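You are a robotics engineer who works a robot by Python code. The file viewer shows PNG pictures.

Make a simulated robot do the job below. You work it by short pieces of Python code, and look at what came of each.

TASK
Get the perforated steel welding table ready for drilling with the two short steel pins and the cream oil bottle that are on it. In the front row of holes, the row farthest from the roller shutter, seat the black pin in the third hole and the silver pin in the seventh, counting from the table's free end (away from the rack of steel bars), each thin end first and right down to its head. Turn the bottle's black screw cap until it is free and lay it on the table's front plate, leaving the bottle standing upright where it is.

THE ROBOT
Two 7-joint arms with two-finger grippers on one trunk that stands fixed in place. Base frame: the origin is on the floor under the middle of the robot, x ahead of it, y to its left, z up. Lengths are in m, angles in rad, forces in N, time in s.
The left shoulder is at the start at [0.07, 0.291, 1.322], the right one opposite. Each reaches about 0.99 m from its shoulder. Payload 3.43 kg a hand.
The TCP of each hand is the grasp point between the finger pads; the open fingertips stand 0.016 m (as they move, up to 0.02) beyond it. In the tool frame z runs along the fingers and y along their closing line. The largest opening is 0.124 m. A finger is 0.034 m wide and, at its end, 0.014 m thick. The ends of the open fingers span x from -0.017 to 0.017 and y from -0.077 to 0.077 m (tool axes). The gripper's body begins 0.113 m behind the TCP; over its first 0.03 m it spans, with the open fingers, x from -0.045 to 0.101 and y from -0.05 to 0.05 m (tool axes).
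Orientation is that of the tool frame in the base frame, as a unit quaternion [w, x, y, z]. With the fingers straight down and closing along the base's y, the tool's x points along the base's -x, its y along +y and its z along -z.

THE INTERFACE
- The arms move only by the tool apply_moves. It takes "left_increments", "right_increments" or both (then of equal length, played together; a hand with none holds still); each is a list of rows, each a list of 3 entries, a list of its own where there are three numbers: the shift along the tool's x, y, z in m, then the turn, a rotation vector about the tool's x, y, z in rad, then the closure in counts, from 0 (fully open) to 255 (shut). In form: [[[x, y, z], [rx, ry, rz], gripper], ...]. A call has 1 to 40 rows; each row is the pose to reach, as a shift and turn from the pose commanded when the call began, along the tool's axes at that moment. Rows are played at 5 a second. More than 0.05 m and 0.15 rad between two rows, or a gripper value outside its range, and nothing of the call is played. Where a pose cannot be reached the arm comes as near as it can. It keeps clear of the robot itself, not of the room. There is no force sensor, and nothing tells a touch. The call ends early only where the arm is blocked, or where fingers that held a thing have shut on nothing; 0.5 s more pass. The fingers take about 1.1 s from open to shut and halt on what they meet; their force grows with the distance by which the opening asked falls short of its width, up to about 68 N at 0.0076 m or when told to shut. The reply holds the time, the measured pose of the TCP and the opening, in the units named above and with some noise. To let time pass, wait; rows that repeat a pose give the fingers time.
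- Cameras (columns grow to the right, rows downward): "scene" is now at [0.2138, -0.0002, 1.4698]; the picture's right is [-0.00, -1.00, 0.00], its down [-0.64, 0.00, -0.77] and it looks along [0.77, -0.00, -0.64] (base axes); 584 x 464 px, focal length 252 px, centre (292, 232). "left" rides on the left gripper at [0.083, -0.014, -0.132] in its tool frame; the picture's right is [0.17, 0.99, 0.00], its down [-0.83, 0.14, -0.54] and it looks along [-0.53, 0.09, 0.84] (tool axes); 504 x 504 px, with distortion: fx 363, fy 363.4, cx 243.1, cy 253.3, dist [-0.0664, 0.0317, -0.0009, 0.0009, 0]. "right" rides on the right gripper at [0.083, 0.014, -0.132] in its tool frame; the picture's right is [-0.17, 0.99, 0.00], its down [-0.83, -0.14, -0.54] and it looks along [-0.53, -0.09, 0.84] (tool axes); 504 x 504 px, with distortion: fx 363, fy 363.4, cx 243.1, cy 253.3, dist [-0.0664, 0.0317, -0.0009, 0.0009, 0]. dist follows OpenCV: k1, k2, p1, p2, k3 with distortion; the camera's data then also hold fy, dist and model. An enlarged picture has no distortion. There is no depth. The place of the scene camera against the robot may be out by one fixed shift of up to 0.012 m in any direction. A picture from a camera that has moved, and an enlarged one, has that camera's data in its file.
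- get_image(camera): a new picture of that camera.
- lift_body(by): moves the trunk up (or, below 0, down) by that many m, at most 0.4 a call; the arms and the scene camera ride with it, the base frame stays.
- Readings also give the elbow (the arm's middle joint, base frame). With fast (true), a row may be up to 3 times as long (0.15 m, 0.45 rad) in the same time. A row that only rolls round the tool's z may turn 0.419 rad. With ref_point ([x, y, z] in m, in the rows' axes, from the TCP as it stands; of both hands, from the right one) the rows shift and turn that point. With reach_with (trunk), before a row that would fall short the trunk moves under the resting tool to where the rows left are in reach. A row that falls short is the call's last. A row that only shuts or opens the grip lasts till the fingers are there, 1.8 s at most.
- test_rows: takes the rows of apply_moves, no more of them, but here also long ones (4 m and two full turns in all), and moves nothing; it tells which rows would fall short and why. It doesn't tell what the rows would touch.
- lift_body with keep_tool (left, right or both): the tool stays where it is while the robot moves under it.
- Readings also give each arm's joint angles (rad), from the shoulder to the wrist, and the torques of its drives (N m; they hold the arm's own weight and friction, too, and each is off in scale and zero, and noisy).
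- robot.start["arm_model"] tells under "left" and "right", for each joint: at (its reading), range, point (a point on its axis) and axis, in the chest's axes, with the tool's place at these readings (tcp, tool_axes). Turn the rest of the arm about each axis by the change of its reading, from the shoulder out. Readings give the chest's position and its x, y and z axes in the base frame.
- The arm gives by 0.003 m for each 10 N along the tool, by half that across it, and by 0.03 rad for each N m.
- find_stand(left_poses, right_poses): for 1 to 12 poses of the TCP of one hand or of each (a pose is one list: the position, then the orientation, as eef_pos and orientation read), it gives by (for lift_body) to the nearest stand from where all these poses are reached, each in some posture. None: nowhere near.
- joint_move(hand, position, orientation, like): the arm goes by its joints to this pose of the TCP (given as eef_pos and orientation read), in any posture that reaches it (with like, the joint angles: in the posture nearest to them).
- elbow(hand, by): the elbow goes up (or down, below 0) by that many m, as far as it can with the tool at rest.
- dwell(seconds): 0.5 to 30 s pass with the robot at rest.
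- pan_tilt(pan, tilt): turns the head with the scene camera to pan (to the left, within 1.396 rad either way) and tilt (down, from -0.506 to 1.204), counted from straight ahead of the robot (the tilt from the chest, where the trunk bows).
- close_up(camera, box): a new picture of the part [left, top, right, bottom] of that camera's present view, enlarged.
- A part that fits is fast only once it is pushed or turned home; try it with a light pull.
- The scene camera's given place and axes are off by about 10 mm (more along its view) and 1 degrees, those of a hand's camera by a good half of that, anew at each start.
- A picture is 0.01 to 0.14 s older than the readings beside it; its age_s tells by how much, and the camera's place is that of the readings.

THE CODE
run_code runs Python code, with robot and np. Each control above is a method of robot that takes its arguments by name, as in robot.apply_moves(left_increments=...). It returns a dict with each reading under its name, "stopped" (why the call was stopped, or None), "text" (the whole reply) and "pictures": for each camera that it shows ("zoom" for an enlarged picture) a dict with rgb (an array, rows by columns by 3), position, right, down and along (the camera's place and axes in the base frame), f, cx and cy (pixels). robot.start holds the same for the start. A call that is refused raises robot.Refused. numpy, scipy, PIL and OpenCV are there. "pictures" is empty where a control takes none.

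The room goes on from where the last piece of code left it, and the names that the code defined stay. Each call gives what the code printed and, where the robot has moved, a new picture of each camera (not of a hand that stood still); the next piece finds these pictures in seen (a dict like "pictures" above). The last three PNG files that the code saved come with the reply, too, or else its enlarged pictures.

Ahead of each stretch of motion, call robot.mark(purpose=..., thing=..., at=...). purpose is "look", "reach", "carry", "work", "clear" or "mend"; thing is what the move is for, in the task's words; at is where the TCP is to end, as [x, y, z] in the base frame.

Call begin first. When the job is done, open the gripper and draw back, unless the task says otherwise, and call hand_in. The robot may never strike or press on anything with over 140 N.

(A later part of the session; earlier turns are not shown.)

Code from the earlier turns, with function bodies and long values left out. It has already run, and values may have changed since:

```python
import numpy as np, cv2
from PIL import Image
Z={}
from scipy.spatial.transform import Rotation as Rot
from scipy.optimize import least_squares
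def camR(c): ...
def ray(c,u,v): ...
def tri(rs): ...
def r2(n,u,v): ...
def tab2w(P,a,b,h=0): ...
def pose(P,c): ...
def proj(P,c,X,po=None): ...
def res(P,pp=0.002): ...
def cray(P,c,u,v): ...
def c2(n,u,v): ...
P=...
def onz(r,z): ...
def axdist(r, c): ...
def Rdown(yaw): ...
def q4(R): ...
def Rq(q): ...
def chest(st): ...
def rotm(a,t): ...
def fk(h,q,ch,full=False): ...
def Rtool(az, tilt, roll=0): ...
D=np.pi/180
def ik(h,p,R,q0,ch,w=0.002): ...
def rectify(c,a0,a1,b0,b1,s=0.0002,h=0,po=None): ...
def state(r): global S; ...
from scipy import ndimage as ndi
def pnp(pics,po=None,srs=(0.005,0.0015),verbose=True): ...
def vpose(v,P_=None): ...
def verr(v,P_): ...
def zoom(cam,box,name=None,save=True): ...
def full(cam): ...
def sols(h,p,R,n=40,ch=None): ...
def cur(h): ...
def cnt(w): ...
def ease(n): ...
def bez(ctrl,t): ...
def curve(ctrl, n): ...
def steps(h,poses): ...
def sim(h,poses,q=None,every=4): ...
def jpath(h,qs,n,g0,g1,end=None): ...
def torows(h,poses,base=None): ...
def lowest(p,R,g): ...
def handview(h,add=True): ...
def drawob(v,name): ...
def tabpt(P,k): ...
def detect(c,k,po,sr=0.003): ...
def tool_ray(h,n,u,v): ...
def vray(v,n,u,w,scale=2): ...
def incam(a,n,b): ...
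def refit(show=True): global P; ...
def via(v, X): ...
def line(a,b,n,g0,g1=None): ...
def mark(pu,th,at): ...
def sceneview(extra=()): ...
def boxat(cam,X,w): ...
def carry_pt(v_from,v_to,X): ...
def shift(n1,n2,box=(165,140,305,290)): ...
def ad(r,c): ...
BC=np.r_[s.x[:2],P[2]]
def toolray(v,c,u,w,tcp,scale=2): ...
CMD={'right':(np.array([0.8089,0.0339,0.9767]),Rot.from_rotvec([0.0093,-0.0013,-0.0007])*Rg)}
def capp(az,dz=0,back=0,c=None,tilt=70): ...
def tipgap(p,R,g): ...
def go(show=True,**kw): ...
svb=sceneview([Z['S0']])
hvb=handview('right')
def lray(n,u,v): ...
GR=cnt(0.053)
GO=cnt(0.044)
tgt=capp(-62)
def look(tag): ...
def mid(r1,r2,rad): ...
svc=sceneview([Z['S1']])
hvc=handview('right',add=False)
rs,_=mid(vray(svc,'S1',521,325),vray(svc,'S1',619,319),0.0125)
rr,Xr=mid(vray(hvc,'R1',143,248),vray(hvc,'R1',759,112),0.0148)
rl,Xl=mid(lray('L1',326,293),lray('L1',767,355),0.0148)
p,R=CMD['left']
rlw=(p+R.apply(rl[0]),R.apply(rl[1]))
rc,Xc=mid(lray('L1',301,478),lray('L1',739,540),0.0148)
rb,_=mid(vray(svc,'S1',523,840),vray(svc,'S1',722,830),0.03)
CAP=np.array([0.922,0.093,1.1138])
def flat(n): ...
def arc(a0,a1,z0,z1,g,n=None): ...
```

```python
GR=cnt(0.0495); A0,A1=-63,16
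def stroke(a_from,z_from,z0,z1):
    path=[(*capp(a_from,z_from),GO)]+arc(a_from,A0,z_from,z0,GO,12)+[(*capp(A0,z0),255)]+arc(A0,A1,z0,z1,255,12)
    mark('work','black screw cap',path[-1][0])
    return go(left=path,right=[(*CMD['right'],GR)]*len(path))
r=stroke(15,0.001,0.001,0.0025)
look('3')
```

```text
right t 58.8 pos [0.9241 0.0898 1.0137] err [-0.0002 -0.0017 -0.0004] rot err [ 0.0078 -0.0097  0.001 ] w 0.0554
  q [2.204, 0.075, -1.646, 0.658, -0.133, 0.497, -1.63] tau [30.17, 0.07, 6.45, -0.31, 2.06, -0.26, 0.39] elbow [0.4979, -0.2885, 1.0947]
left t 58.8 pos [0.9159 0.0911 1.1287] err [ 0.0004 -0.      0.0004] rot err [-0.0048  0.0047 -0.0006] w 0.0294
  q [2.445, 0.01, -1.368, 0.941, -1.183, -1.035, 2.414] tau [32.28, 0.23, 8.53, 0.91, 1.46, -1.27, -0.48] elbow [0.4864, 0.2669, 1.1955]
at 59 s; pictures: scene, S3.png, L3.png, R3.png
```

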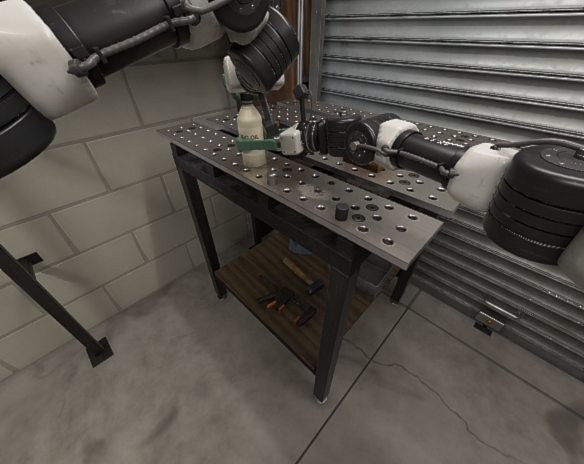

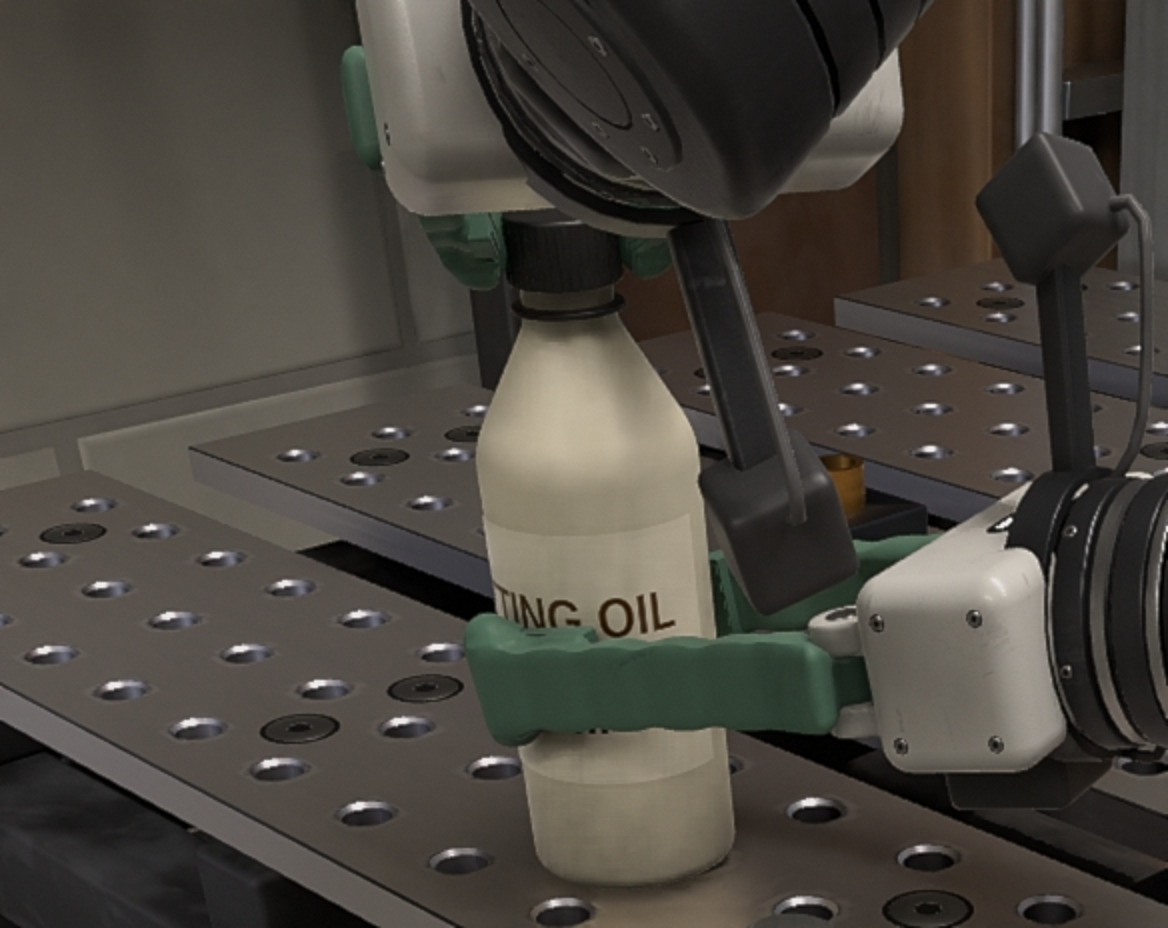

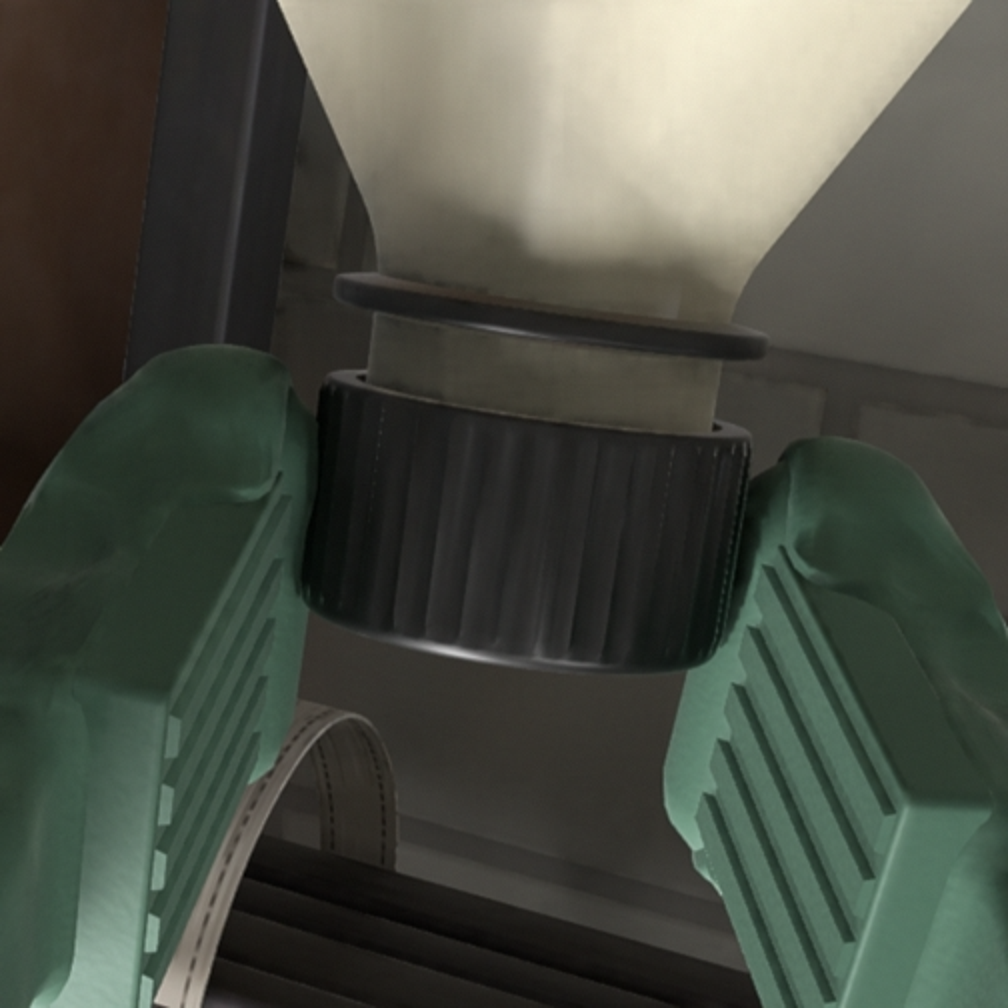

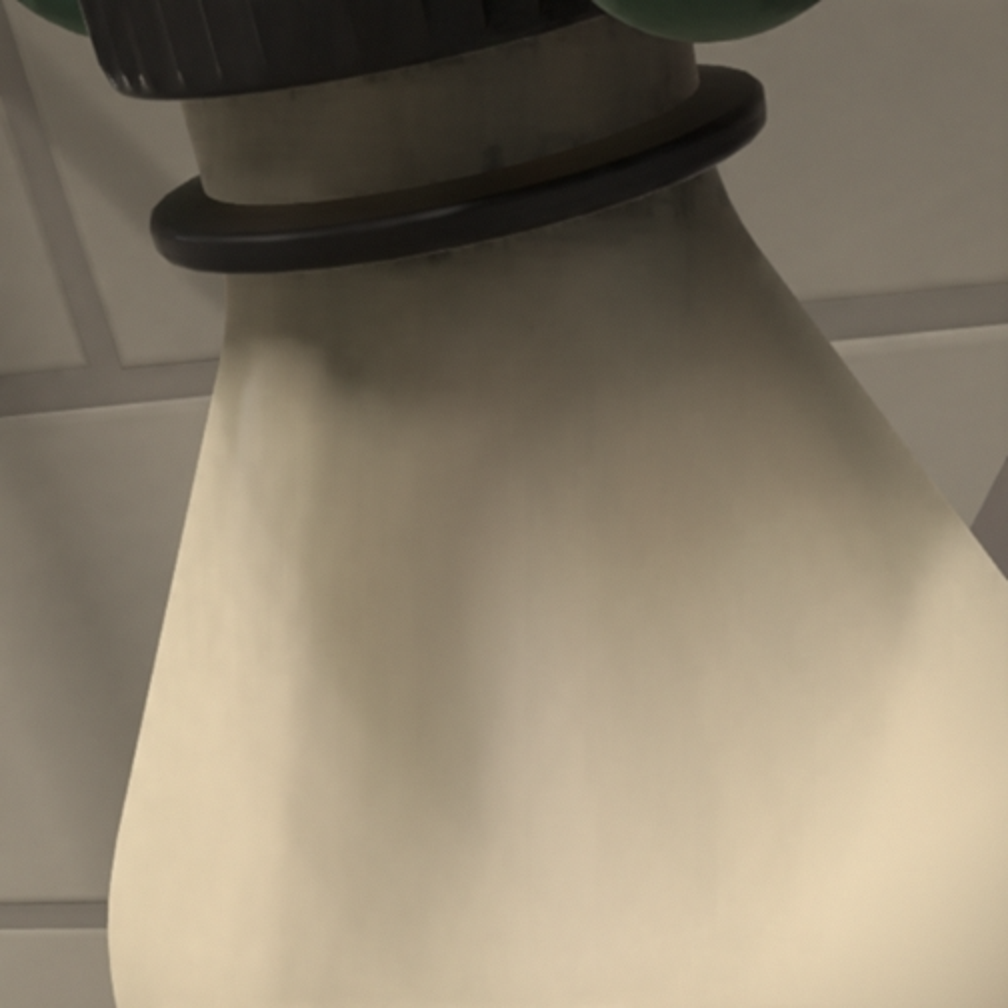

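```python
def edges(c,v,pts):
    pass
def fitbottle(sv,hv_,x0=None,draw=None):
    # silhouette fit of the bottle's cylinder: base xy, lean xy
    x=np.r_[BC[:2]+[-0.002,-0.001],0,0] if x0 is None else x0.copy()
    for it,sr in enumerate((0.005,0.002)):
        ob=[]
        for v,c,hs in [(sv,sv['pics'][-1],[.012,.02,.028,.075,.09,.10,.11]),(hv_,hv_['big'],[.012,.02,.03,.04,.075,.085,.095,.105])]:
            po=vpose(v); I=cv2.GaussianBlur(c['rgb'].astype(np.float32),(0,0),0.7)[...,0]
            for h in hs:
                A=np.r_[x[:2]+x[2:]*h,P[2]+h]; u=A[:2]-po[0][:2]; L=np.linalg.norm(u); u/=L; n=np.array([-u[1],u[0]])
                for sg in (-1,1):
                    sn=0.03/L; nn=np.r_[sg*n*np.sqrt(1-sn*sn)-u*sn,0]; t=np.arange(-sr,sr,0.0001)
                    uv=proj(P,c,A+np.outer(0.03+t,nn),po)
                    g=-np.gradient(ndi.map_coordinates(I,[uv[:,1]-.5,uv[:,0]-.5],order=3)); i=g.argmax()
                    if g[i]>0.8 and 0<i<len(t)-1: ob.append(vray(v,c,*uv[i],1))
        def f(x):
            a=np.r_[x[:2],P[2]]; w=np.r_[x[2:],1]
            return [(abs((a-o)@np.cross(d,w))/np.linalg.norm(np.cross(d,w))-0.03)/0.0003 for o,d in ob]
        s=least_squares(f,x,loss='cauchy',x_scale=0.001); x=s.x
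    print('bottle base',x[:2],'lean deg',(x[2:]/D).round(2),'cap',x[:2]+x[2:]*0.165,len(ob),np.median(np.abs(s.fun))*0.3)
    return x
def bottle(tag):
    sv=sceneview([Z['S'+tag]]); hv_=handview('right',add=False); hv_['big']=zoom('right',[80,40,420,380])
    return fitbottle(sv,hv_)
hvb['big']=Z['R0']; fitbottle(svb,hvb)
xb=bottle('3')
Image.fromarray(full('right')['rgb']).save('a.png')
```

```text
bottle base [0.924  0.0914] lean deg [-0.11 -0.01] cap [0.9237 0.0914] 30 0.13514998969294154
scene 73 median err mm 0.116 sd [0.0001 0.0002 0.0002 0.0001 0.0002 0.0003]
right 26 median err mm 0.067 sd [0.0002 0.0002 0.0002 0.0004 0.0005 0.0004]
bottle base [0.9206 0.0878] lean deg [0.33 1.4 ] cap [0.9215 0.0919] 30 0.1371902106831642
at 59 s; pictures: a.png
```

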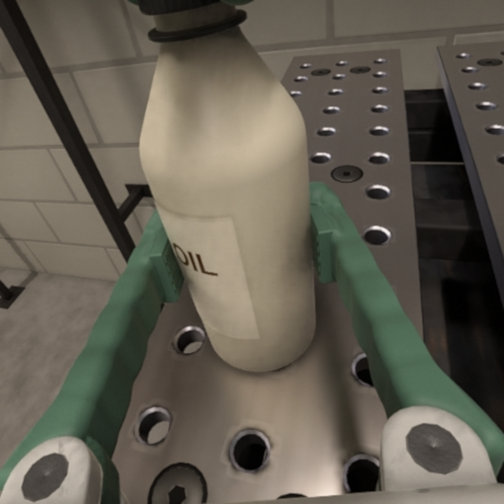

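```python
OFF=np.array([0.0002,0.0008])
def stroke2(z_from,z0,z1,tag):
    global CAP
    path=[(*capp(A1,z_from),GO)]+arc(A1,A0,z_from,z0,GO,12)
    mark('reach','black screw cap',path[-1][0])
    r=go(show=False,left=path)
    if r['stopped']: return r
    zoom('scene',boxat('scene',BC+[0,0,0.11],130),'Sx',False); x=bottle('x'); zoom('left',[165,135,325,295],'Lb'+tag)
    c0=np.r_[x[:2]+x[2:]*0.165+OFF,CAP[2]]; c1=np.r_[x[:2]+x[2:]*0.05+OFF,CAP[2]]
    if np.linalg.norm(c0-CAP)>0.004: print('cap moved',c0); return r
    path=[(*capp(A0,z0,c=c0),cnt(0.036)),(*capp(A0,z0,c=c0),255)]+[(*capp(A0+(A1-A0)*t,z0+(z1-z0)*t,c=c0+(c1-c0)*t),255) for t in flat(12)]
    CAP=c1; mark('work','black screw cap',path[-1][0])
    r=go(left=path)
    zoom('scene',boxat('scene',BC+[0,0,0.11],130),'S'+tag); zoom('left',[165,135,325,295],'L'+tag); zoom('right',[125,0,285,160],'R'+tag,False); bottle(tag)
    return r
r=stroke2(0.0025,0.0017,0.0036,'4')
```

```text
scene 76 median err mm 0.096 sd [0.0001 0.0002 0.0002 0.0001 0.0002 0.0003]
right 26 median err mm 0.085 sd [0.0002 0.0002 0.0002 0.0004 0.0005 0.0004]
bottle base [0.9198 0.0882] lean deg [0.95 1.65] cap [0.9226 0.093 ] 30 0.190696876385189
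right t 65.7 pos [0.9232 0.0904 1.0154] err [-0.0011 -0.0011  0.0013] rot err [ 0.0063 -0.0157 -0.0004] w 0.0554
  q [2.206, 0.077, -1.648, 0.661, -0.131, 0.494, -1.632] tau [28.14, -0.06, 6.3, -0.12, 1.76, -0.21, 0.51] elbow [0.4967, -0.2889, 1.0965]
left t 65.7 pos [0.916  0.0907 1.13  ] err [0.0017 0.0021 0.0006] rot err [ 0.0015 -0.     -0.0014] w 0.029
  q [2.433, 0.014, -1.347, 0.948, -1.175, -1.059, 2.388] tau [33.7, -1.22, 9.24, 1.55, 2.03, -1.31, -0.17] elbow [0.4897, 0.2665, 1.1926]
scene 73 median err mm 0.089 sd [0.0001 0.0002 0.0002 0.0001 0.0002 0.0003]
right 25 median err mm 0.1 sd [0.0002 0.0002 0.0002 0.0004 0.0005 0.0004]
bottle base [0.9212 0.087 ] lean deg [0.03 1.5 ] cap [0.9213 0.0913] 30 0.14984733018290863
at 66 s; pictures: scene, Lb4.png, S4.png, L4.png
```

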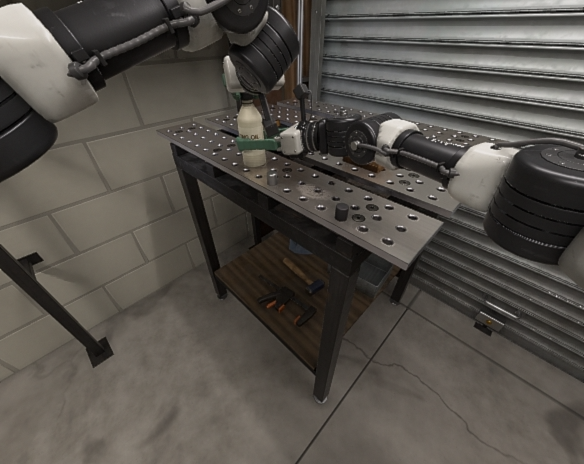

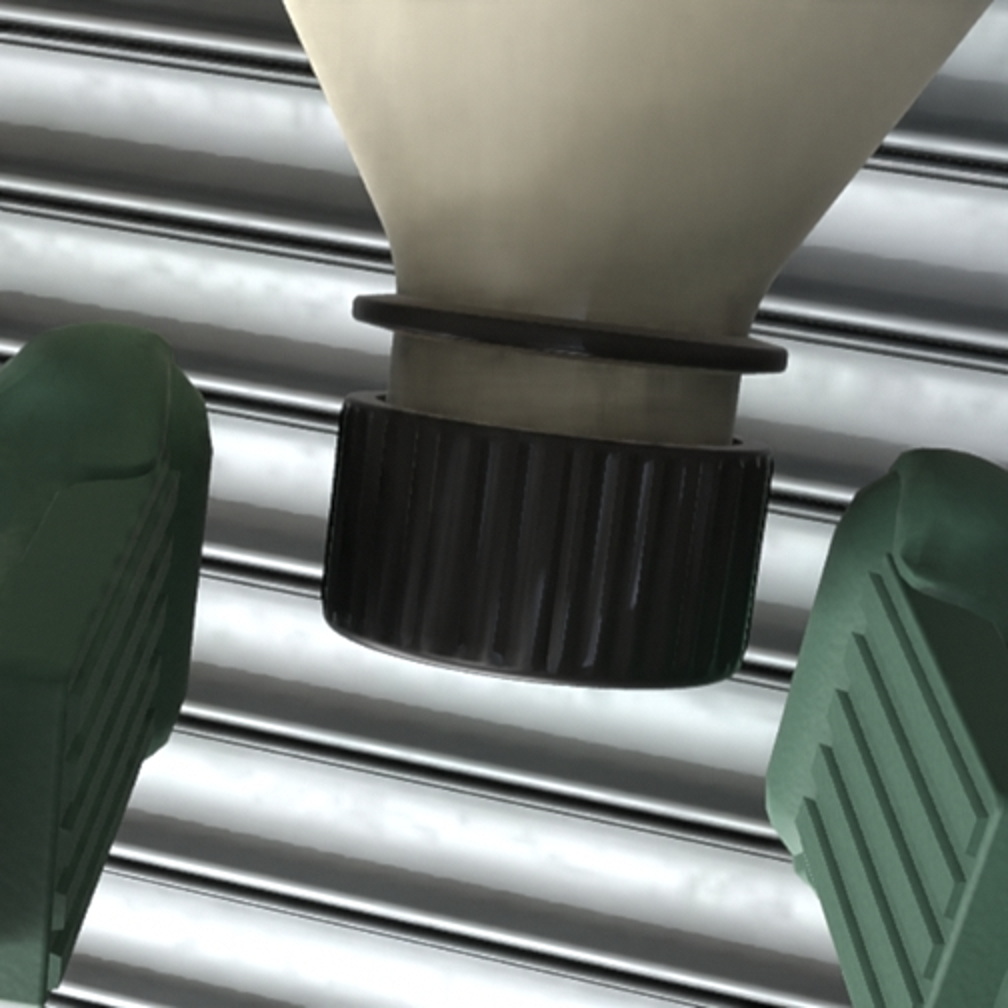

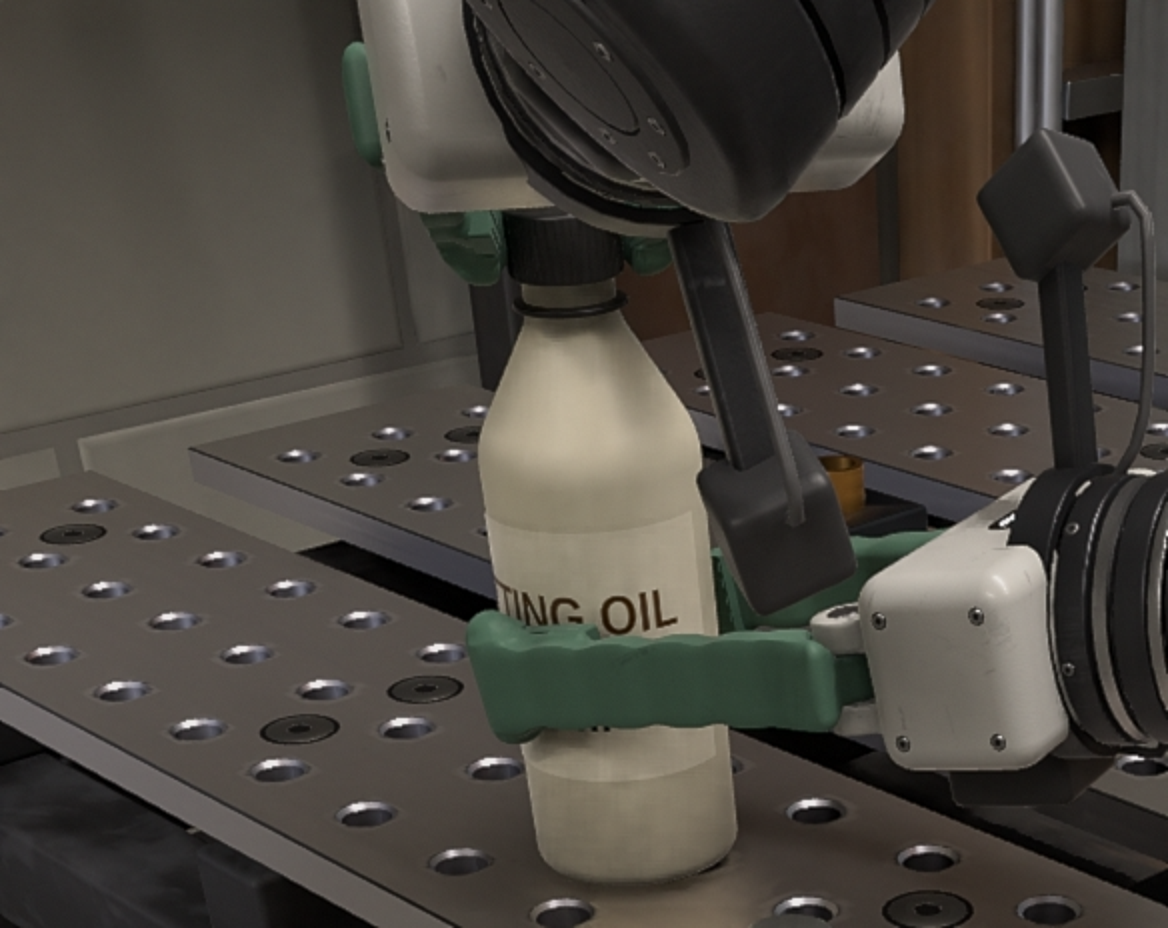

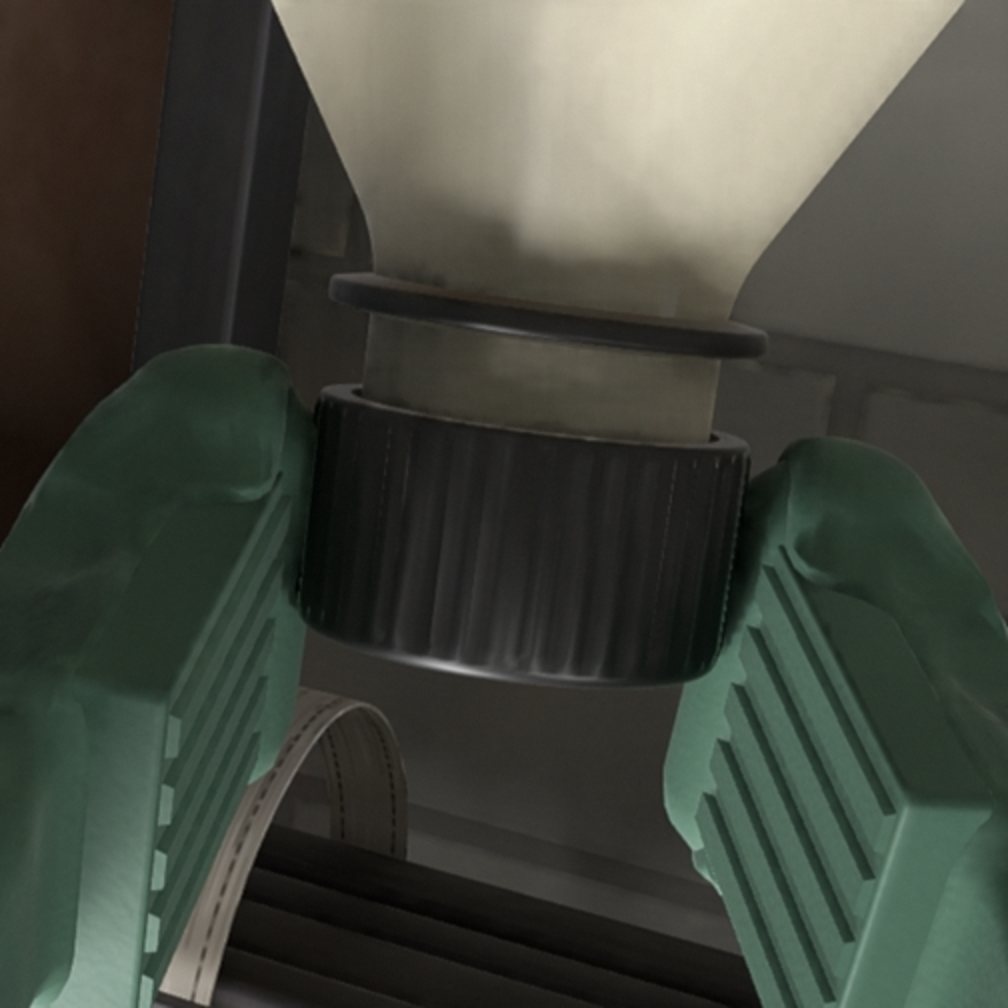

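```python
def stroke3(z_from,z0,z1,tag,right=None,capnew=None):
    global CAP
    cn=CAP if capnew is None else capnew
    path=[(*capp(A1,z_from),GO)]+[(*capp(A1+(A0-A1)*t,z_from+(z0-z_from)*t,c=CAP+(cn-CAP)*t),GO) for t in flat(12)]
    mark('reach','black screw cap',path[-1][0]); CAP=cn
    kw={'left':path}
    if right is not None: kw['right']=[(*CMD['right'],GR)]+line(CMD['right'],right,12,GR)
    r=go(show=right is not None,**kw)
    if r['stopped']: return r
    zoom('scene',boxat('scene',BC+[0,0,0.11],130),'Sx',False); x=bottle('x'); zoom('left',[165,135,325,295],'Lb'+tag)
    c0=np.r_[x[:2]+x[2:]*0.165+OFF,CAP[2]]
    if np.linalg.norm(c0-CAP)>0.004: print('cap moved',c0); return r
    CAP=c0
    path=[(*capp(A0,z0),cnt(0.036)),(*capp(A0,z0),255)]+arc(A0,A1,z0,z1,255,12)
    mark('work','black screw cap',path[-1][0])
    r=go(left=path)
    zoom('scene',boxat('scene',BC+[0,0,0.11],130),'S'+tag); zoom('left',[165,135,325,295],'L'+tag); zoom('right',[125,0,285,160],'R'+tag,False); bottle(tag)
    return r
dR=Rot.from_rotvec([1.6*D,-0.6*D,0]); piv=np.array([0.9205,0.0876,P[2]])+0.028*np.array([0.35,0.94,0])
newR=(piv+dR.apply(CMD['right'][0]-piv),dR*CMD['right'][1])
r=stroke3(0.0036,0.0022,0.0042,'5',right=newR,capnew=np.array([0.9207,0.0887,CAP[2]]))
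```

```text
right t 69.0 pos [0.9226 0.0892 1.0146] err [-0.0011 -0.0006  0.0012] rot err [-0.0004 -0.0023 -0.0017] w 0.0554
  q [2.192, 0.082, -1.635, 0.665, -0.117, 0.492, -1.63] tau [27.85, 0.27, 5.13, 0.6, 1.44, 0.13, 0.14] elbow [0.4985, -0.2909, 1.0919]
left t 69.0 pos [0.9173 0.0943 1.127 ] err [-0.0003 -0.0004 -0.001 ] rot err [ 0.0008 -0.0062  0.0002] w 0.0434
  q [2.438, 0.314, -1.562, 0.644, -0.625, 0.744, 1.316] tau [33.51, -1.78, 7.75, -0.63, 2.02, 0.34, -0.4] elbow [0.4766, 0.3815, 1.187]
scene 74 median err mm 0.113 sd [0.0001 0.0002 0.0002 0.0002 0.0002 0.0003]
right 23 median err mm 0.089 sd [0.0002 0.0002 0.0003 0.0006 0.0005 0.0005]
bottle base [0.9202 0.0887] lean deg [0.05 0.19] cap [0.9203 0.0893] 30 0.11449136491620446
right t 72.6 pos [0.9223 0.0892 1.0145] err [-0.0014 -0.0006  0.0011] rot err [ 0.0087 -0.0085  0.0013] w 0.0554
  q [2.187, 0.084, -1.63, 0.668, -0.106, 0.494, -1.634] tau [28.47, 1.27, 5.05, -1.53, 1.01, -0.51, 0.35] elbow [0.4959, -0.2892, 1.0888]
left t 72.6 pos [0.9157 0.0873 1.1318] err [ 0.0017 -0.0009  0.0018] rot err [-0.0026 -0.0067 -0.005 ] w 0.029
  q [2.431, 0.014, -1.346, 0.956, -1.173, -1.066, 2.393] tau [30.67, 0.98, 8.3, 0.65, 0.83, -0.84, -0.4] elbow [0.4873, 0.2652, 1.1902]
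scene 68 median err mm 0.1 sd [0.0001 0.0002 0.0002 0.0002 0.0002 0.0003]
right 17 median err mm 0.069 sd [0.0002 0.0002 0.0003 0.0011 0.0006 0.0006]
bottle base [0.9199 0.089 ] lean deg [0.04 0.17] cap [0.92   0.0895] 29 0.14203656770971074
at 73 s; pictures: scene, right, left, Lb5.png, S5.png, L5.png
```

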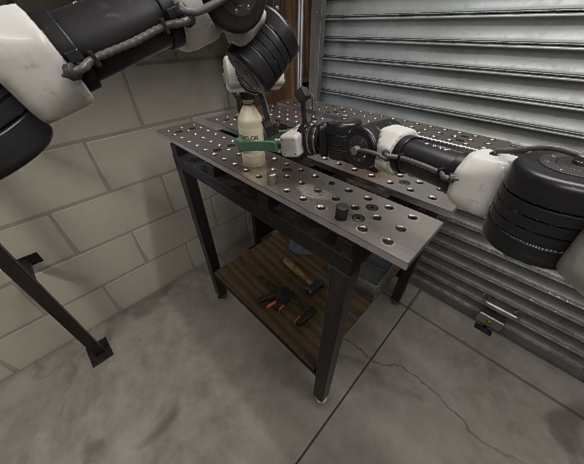

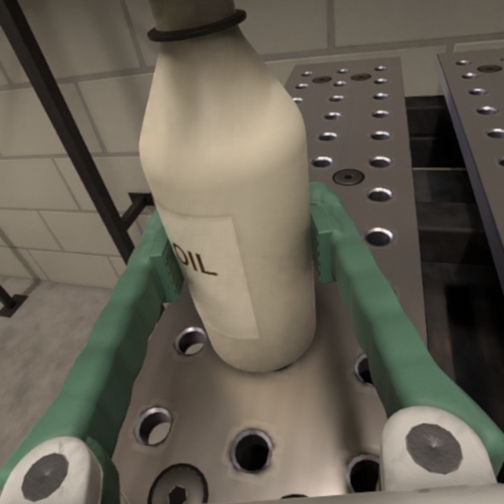

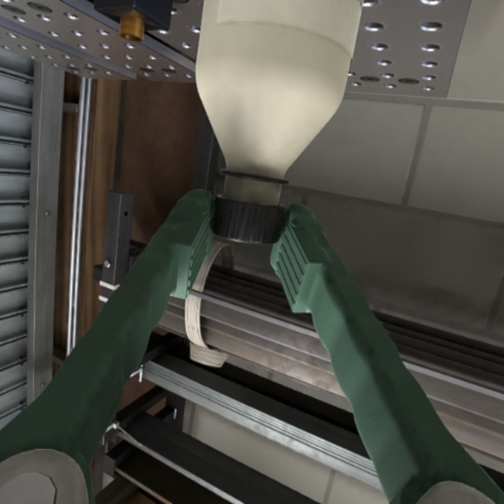

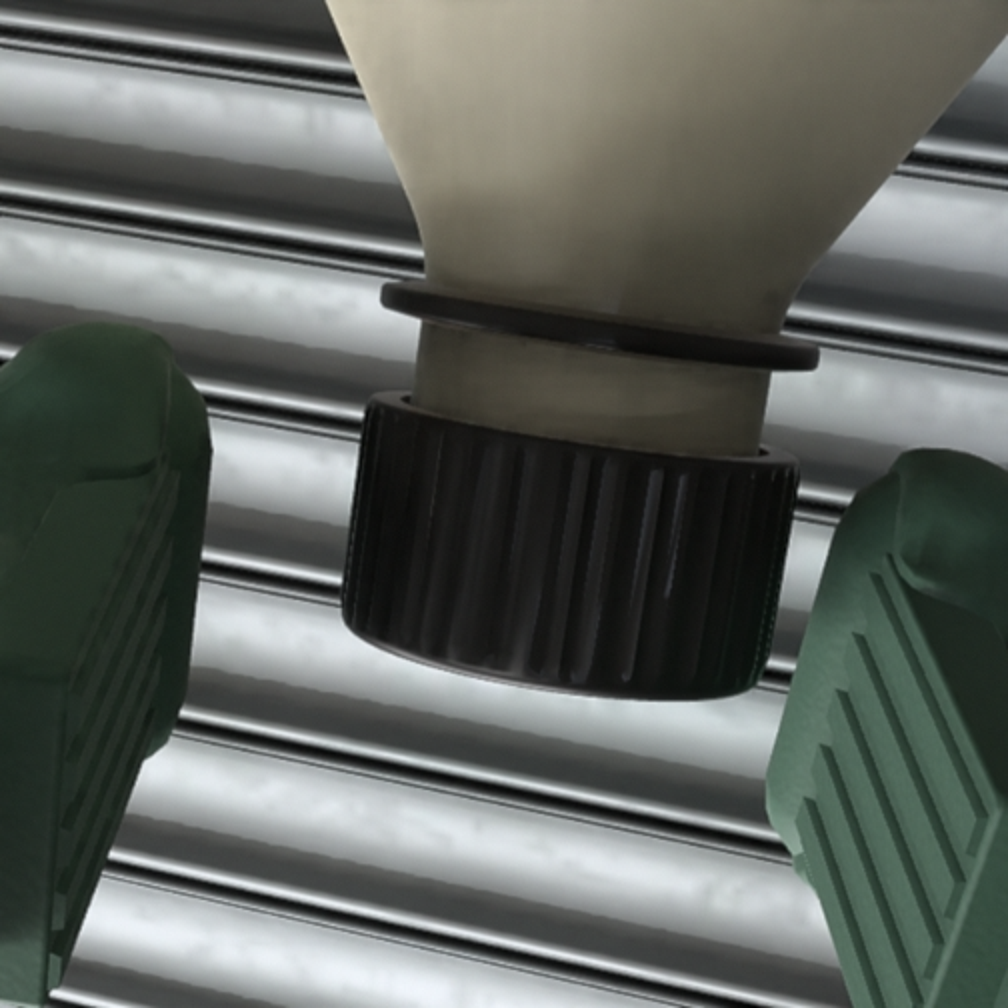

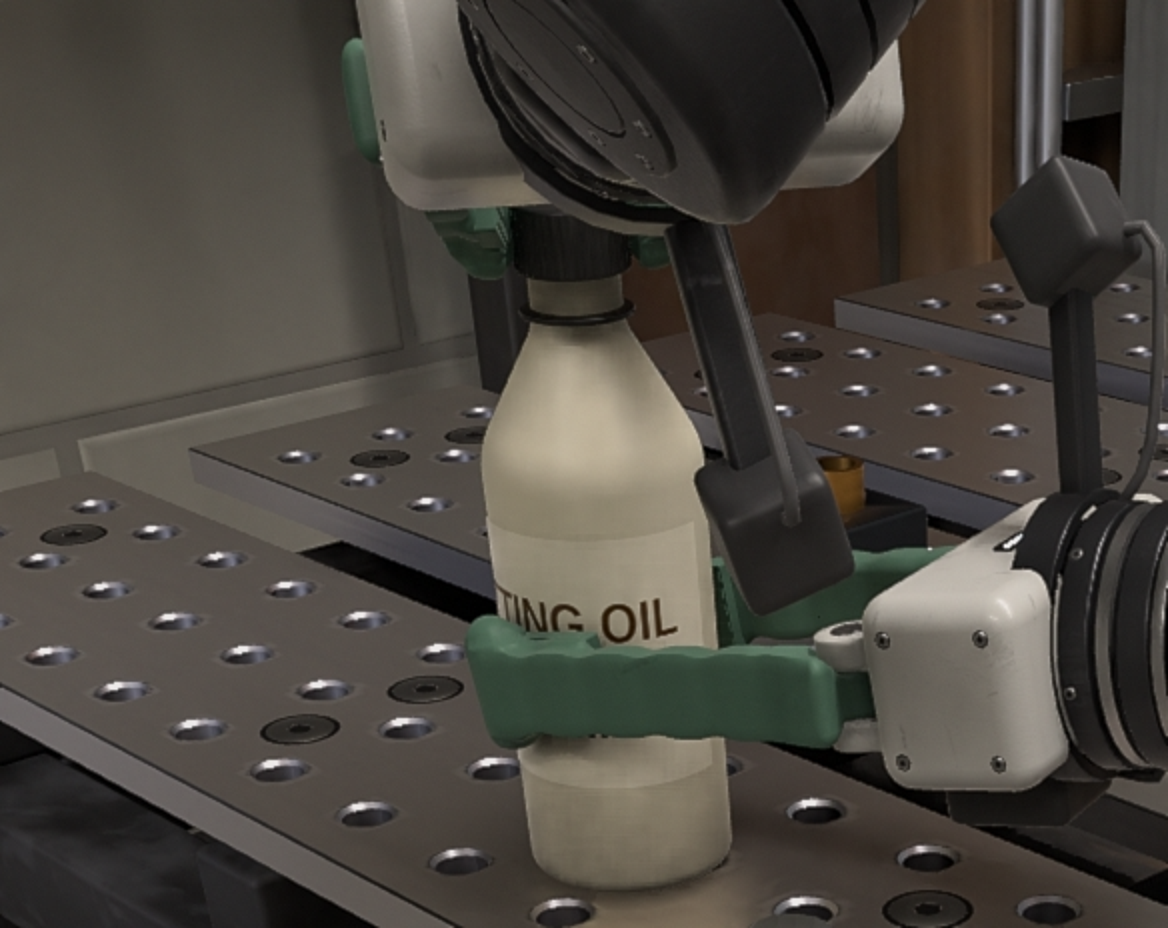

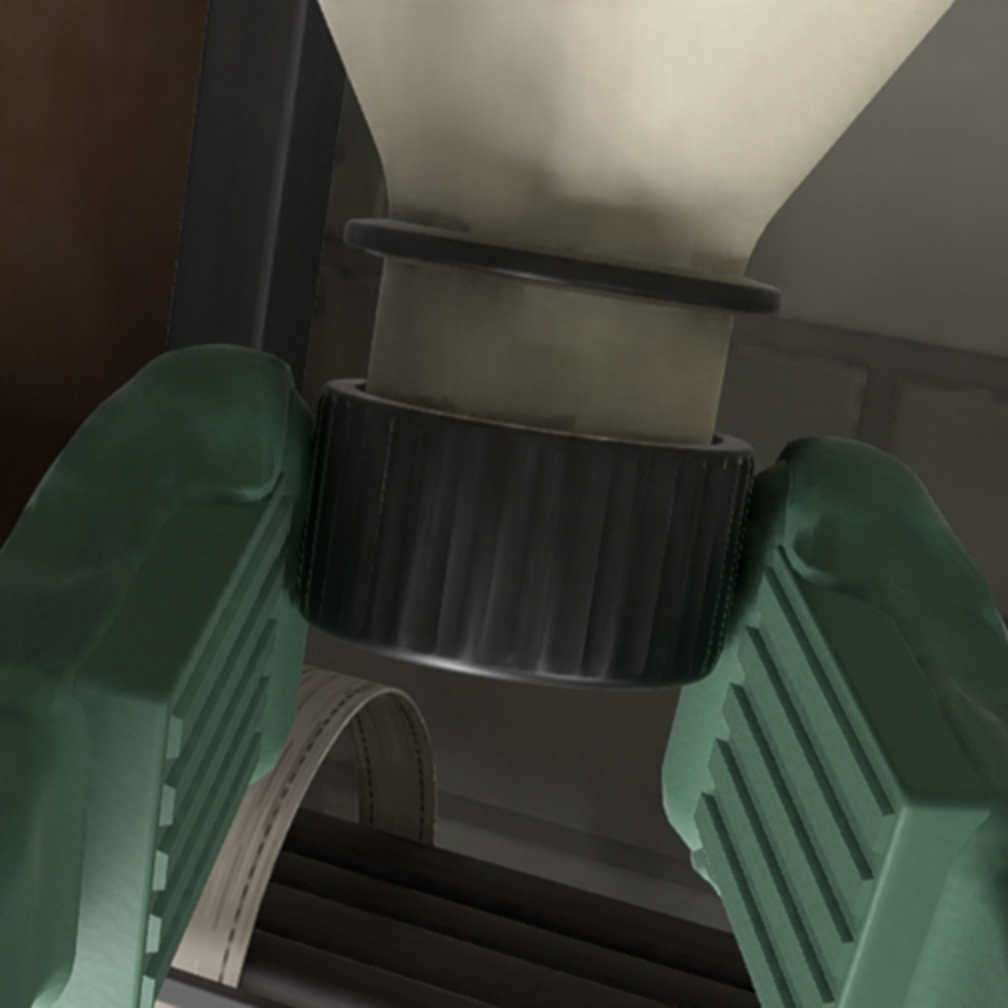

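```python
CAP=CAP+[0.0008,-0.0008,0]
mark('carry','black screw cap',capp(A1,0.028)[0])
r=go(left=[(*capp(A1,z),255) for z in (0.0055,0.0075,0.0095)])
if cur('right')[0][2]<1.0162 and cur('left')[0][2]-CMD['left'][0][2]>-0.0012:
    r=go(left=line(CMD['left'],capp(A1,0.028),4,255))
zoom('scene',boxat('scene',BC+[0,0,0.11],130),'S6'); zoom('left',[145,85,345,285],'L6')
```

```text
right t 73.7 pos [0.9229 0.0888 1.0145] err [-0.0008 -0.001   0.0011] rot err [ 0.008  -0.0023 -0.0016] w 0.0554
  q [2.187, 0.082, -1.63, 0.665, -0.11, 0.496, -1.63] tau [27.52, 0.61, 5.7, 0.11, 1.55, -0.33, 0.13] elbow [0.4985, -0.2903, 1.0863]
left t 73.7 pos [0.9166 0.0865 1.136 ] err [ 0.0018 -0.0009  0.0007] rot err [-0.0017 -0.0049 -0.0065] w 0.029
  q [2.44, 0.007, -1.342, 0.941, -1.169, -1.059, 2.379] tau [31.24, -0.22, 8.47, 1.28, 1.53, -0.78, -0.41] elbow [0.484, 0.2652, 1.1941]
right t 74.8 pos [0.923  0.089  1.0146] err [-0.0007 -0.0008  0.0012] rot err [ 0.0027  0.0011 -0.0016] w 0.0554
  q [2.19, 0.08, -1.632, 0.66, -0.115, 0.497, -1.628] tau [27.41, 0.27, 5.69, -0.14, 1.43, -0.06, 0.18] elbow [0.496, -0.2919, 1.0876]
left t 74.8 pos [0.9148 0.0885 1.1547] err [0.     0.0011 0.0009] rot err [-0.0014 -0.0077  0.0007] w 0.029
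  q [2.463, -0.005, -1.316, 0.908, -1.187, -1.059, 2.363] tau [31.18, 1.43, 8.2, 0.69, 1.11, -0.99, -0.38] elbow [0.4833, 0.2586, 1.2033]
at 75 s; pictures: scene, left, S6.png, L6.png
```

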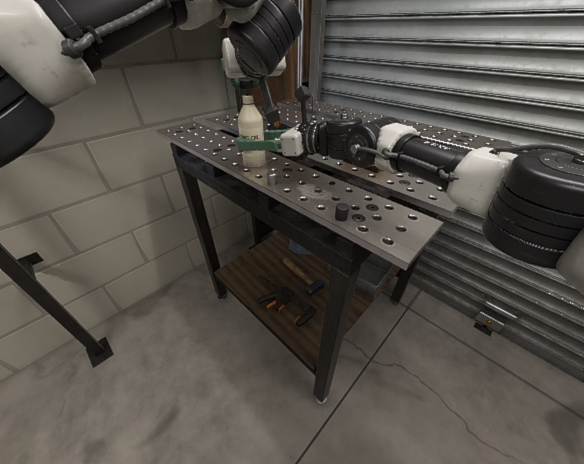

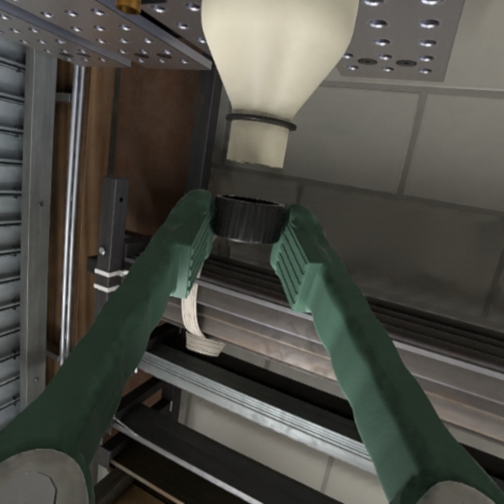

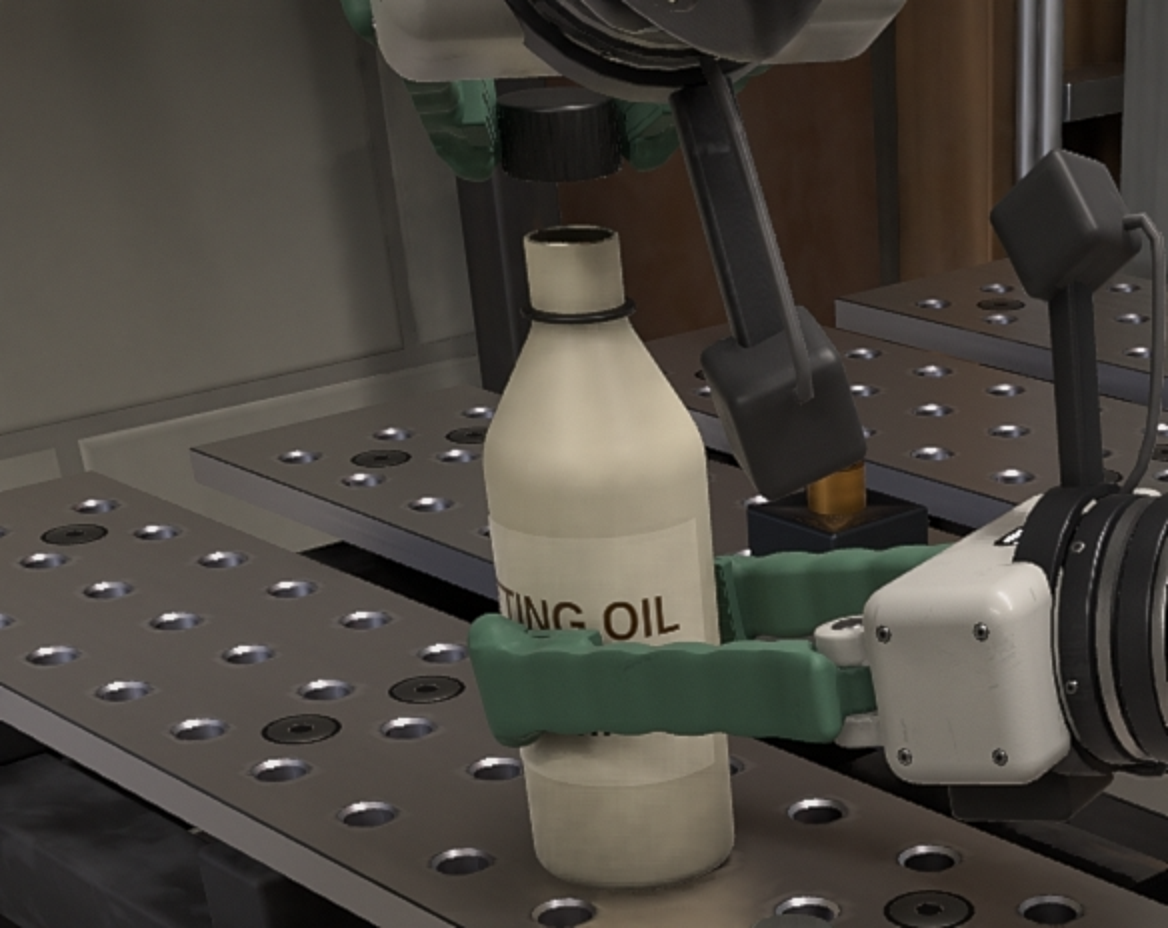

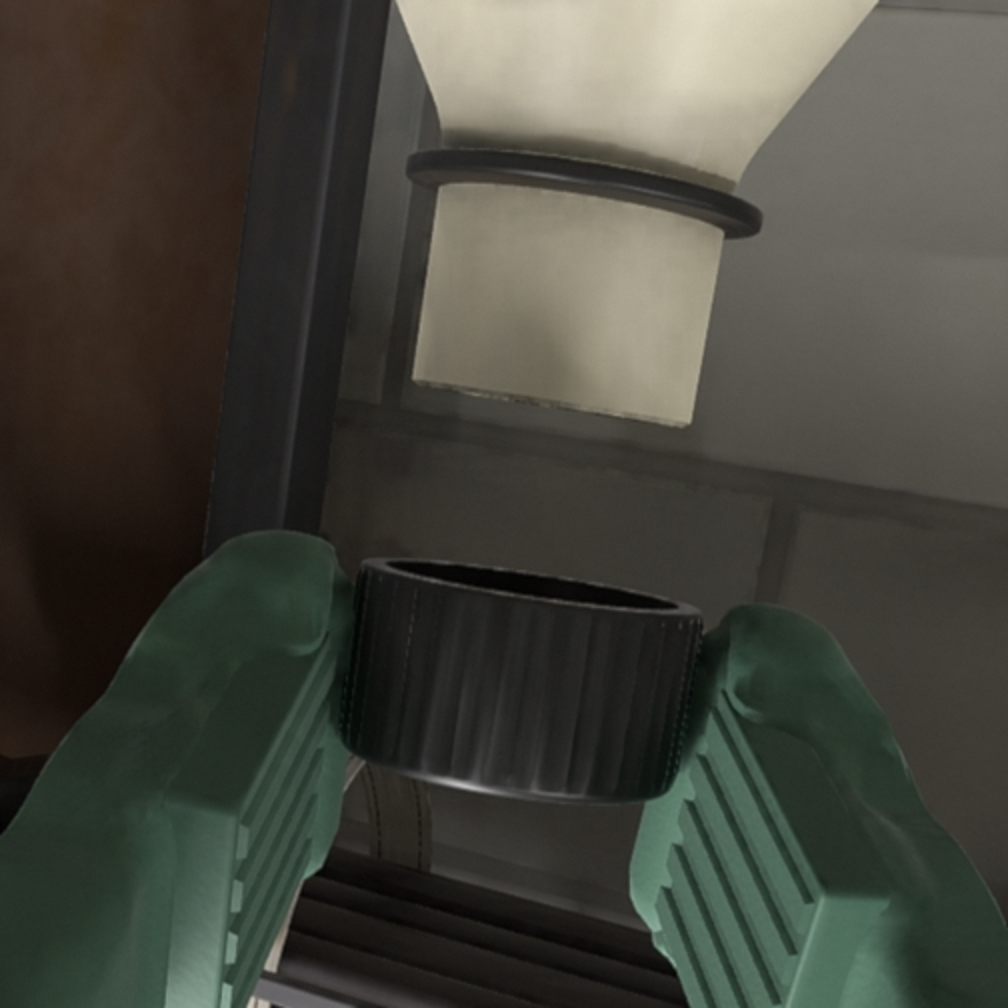

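```python
PL=tab2w(P,0.525,0.025); PL[2]=0.9592; c0=CAP+[0,0,0.028]
ctrl=[[*c0,A1],[*(c0+[0.015,0.05,0.02]),-15],[PL[0]-0.005,PL[1]+0.008,1.16,-38],[PL[0],PL[1],1.01,-40],[PL[0],PL[1],0.975,-40],[*PL,-40]]
path=[]
for t in ease(22):
    v=bez(ctrl,t); path.append((*capp(v[3],c=v[:3]),255))
def gap(p,R,g):
    pts=[[x,s*y,z] for x in(-.017,.017) for s in (-1,1) for y,z in ((.03,.02),(.015,.02),(.035,-.02),(.042,-.06),(.055,-.11),(.055,-.16))]+[[x,y,z] for x in(.07,.125) for y in(-.035,.005) for z in(-.12,-.18)]+[[.017,0,0]]
    W=p+R.apply(pts); rad=np.linalg.norm(W[:,:2]-[0.920,0.089],axis=1)
    return np.hypot(np.clip(rad-np.interp(W[:,2],[1.065,1.10],[0.03,0.015]),0,None),np.clip(W[:,2]-1.121,0,None)).min()
print(steps('left',path),[round(gap(*x),3) for x in path])
t=robot.test_rows(left_increments=torows('left',path,CMD['left']))['text']; print(t)
if 'every row' in t and min(gap(*x) for x in path)>0.009 and steps('left',path)[1]<0.149:
    mark('carry','black screw cap',path[-1][0])
    r=go(left=path)
    zoom('scene',boxat('scene',PL,50),'S7'); zoom('left',[145,105,345,305],'L7')
```

```text
(np.float64(0.022), 0.102) [np.float64(0.011), np.float64(0.013), np.float64(0.015), np.float64(0.017), np.float64(0.018), np.float64(0.019), np.float64(0.023), np.float64(0.03), np.float64(0.039), np.float64(0.042), np.float64(0.04), np.float64(0.044), np.float64(0.047), np.float64(0.047), np.float64(0.048), np.float64(0.049), np.float64(0.049), np.float64(0.049), np.float64(0.049), np.float64(0.049), np.float64(0.049), np.float64(0.049)]
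every row is in reach
right t 79.5 pos [0.923  0.0889 1.0146] err [-0.0007 -0.0009  0.0012] rot err [ 0.0027  0.0011 -0.0016] w 0.0554
  q [2.192, 0.08, -1.634, 0.661, -0.117, 0.496, -1.628] tau [27.92, 0.71, 5.17, 0.29, 1.37, -0.12, 0.14] elbow [0.496, -0.2919, 1.0876]
left t 79.5 pos [0.9828 0.1803 0.9728] err [ 0.0006 -0.0003  0.0016] rot err [ 0.0013 -0.0049  0.0004] w 0.029
  q [2.149, 0.443, -1.426, 0.813, -0.431, 0.265, 1.326] tau [32.58, -0.65, 9.3, 1.35, 2.29, 0.13, -0.42] elbow [0.4696, 0.4303, 1.0839]
at 80 s; pictures: scene, left, S7.png, L7.png
```

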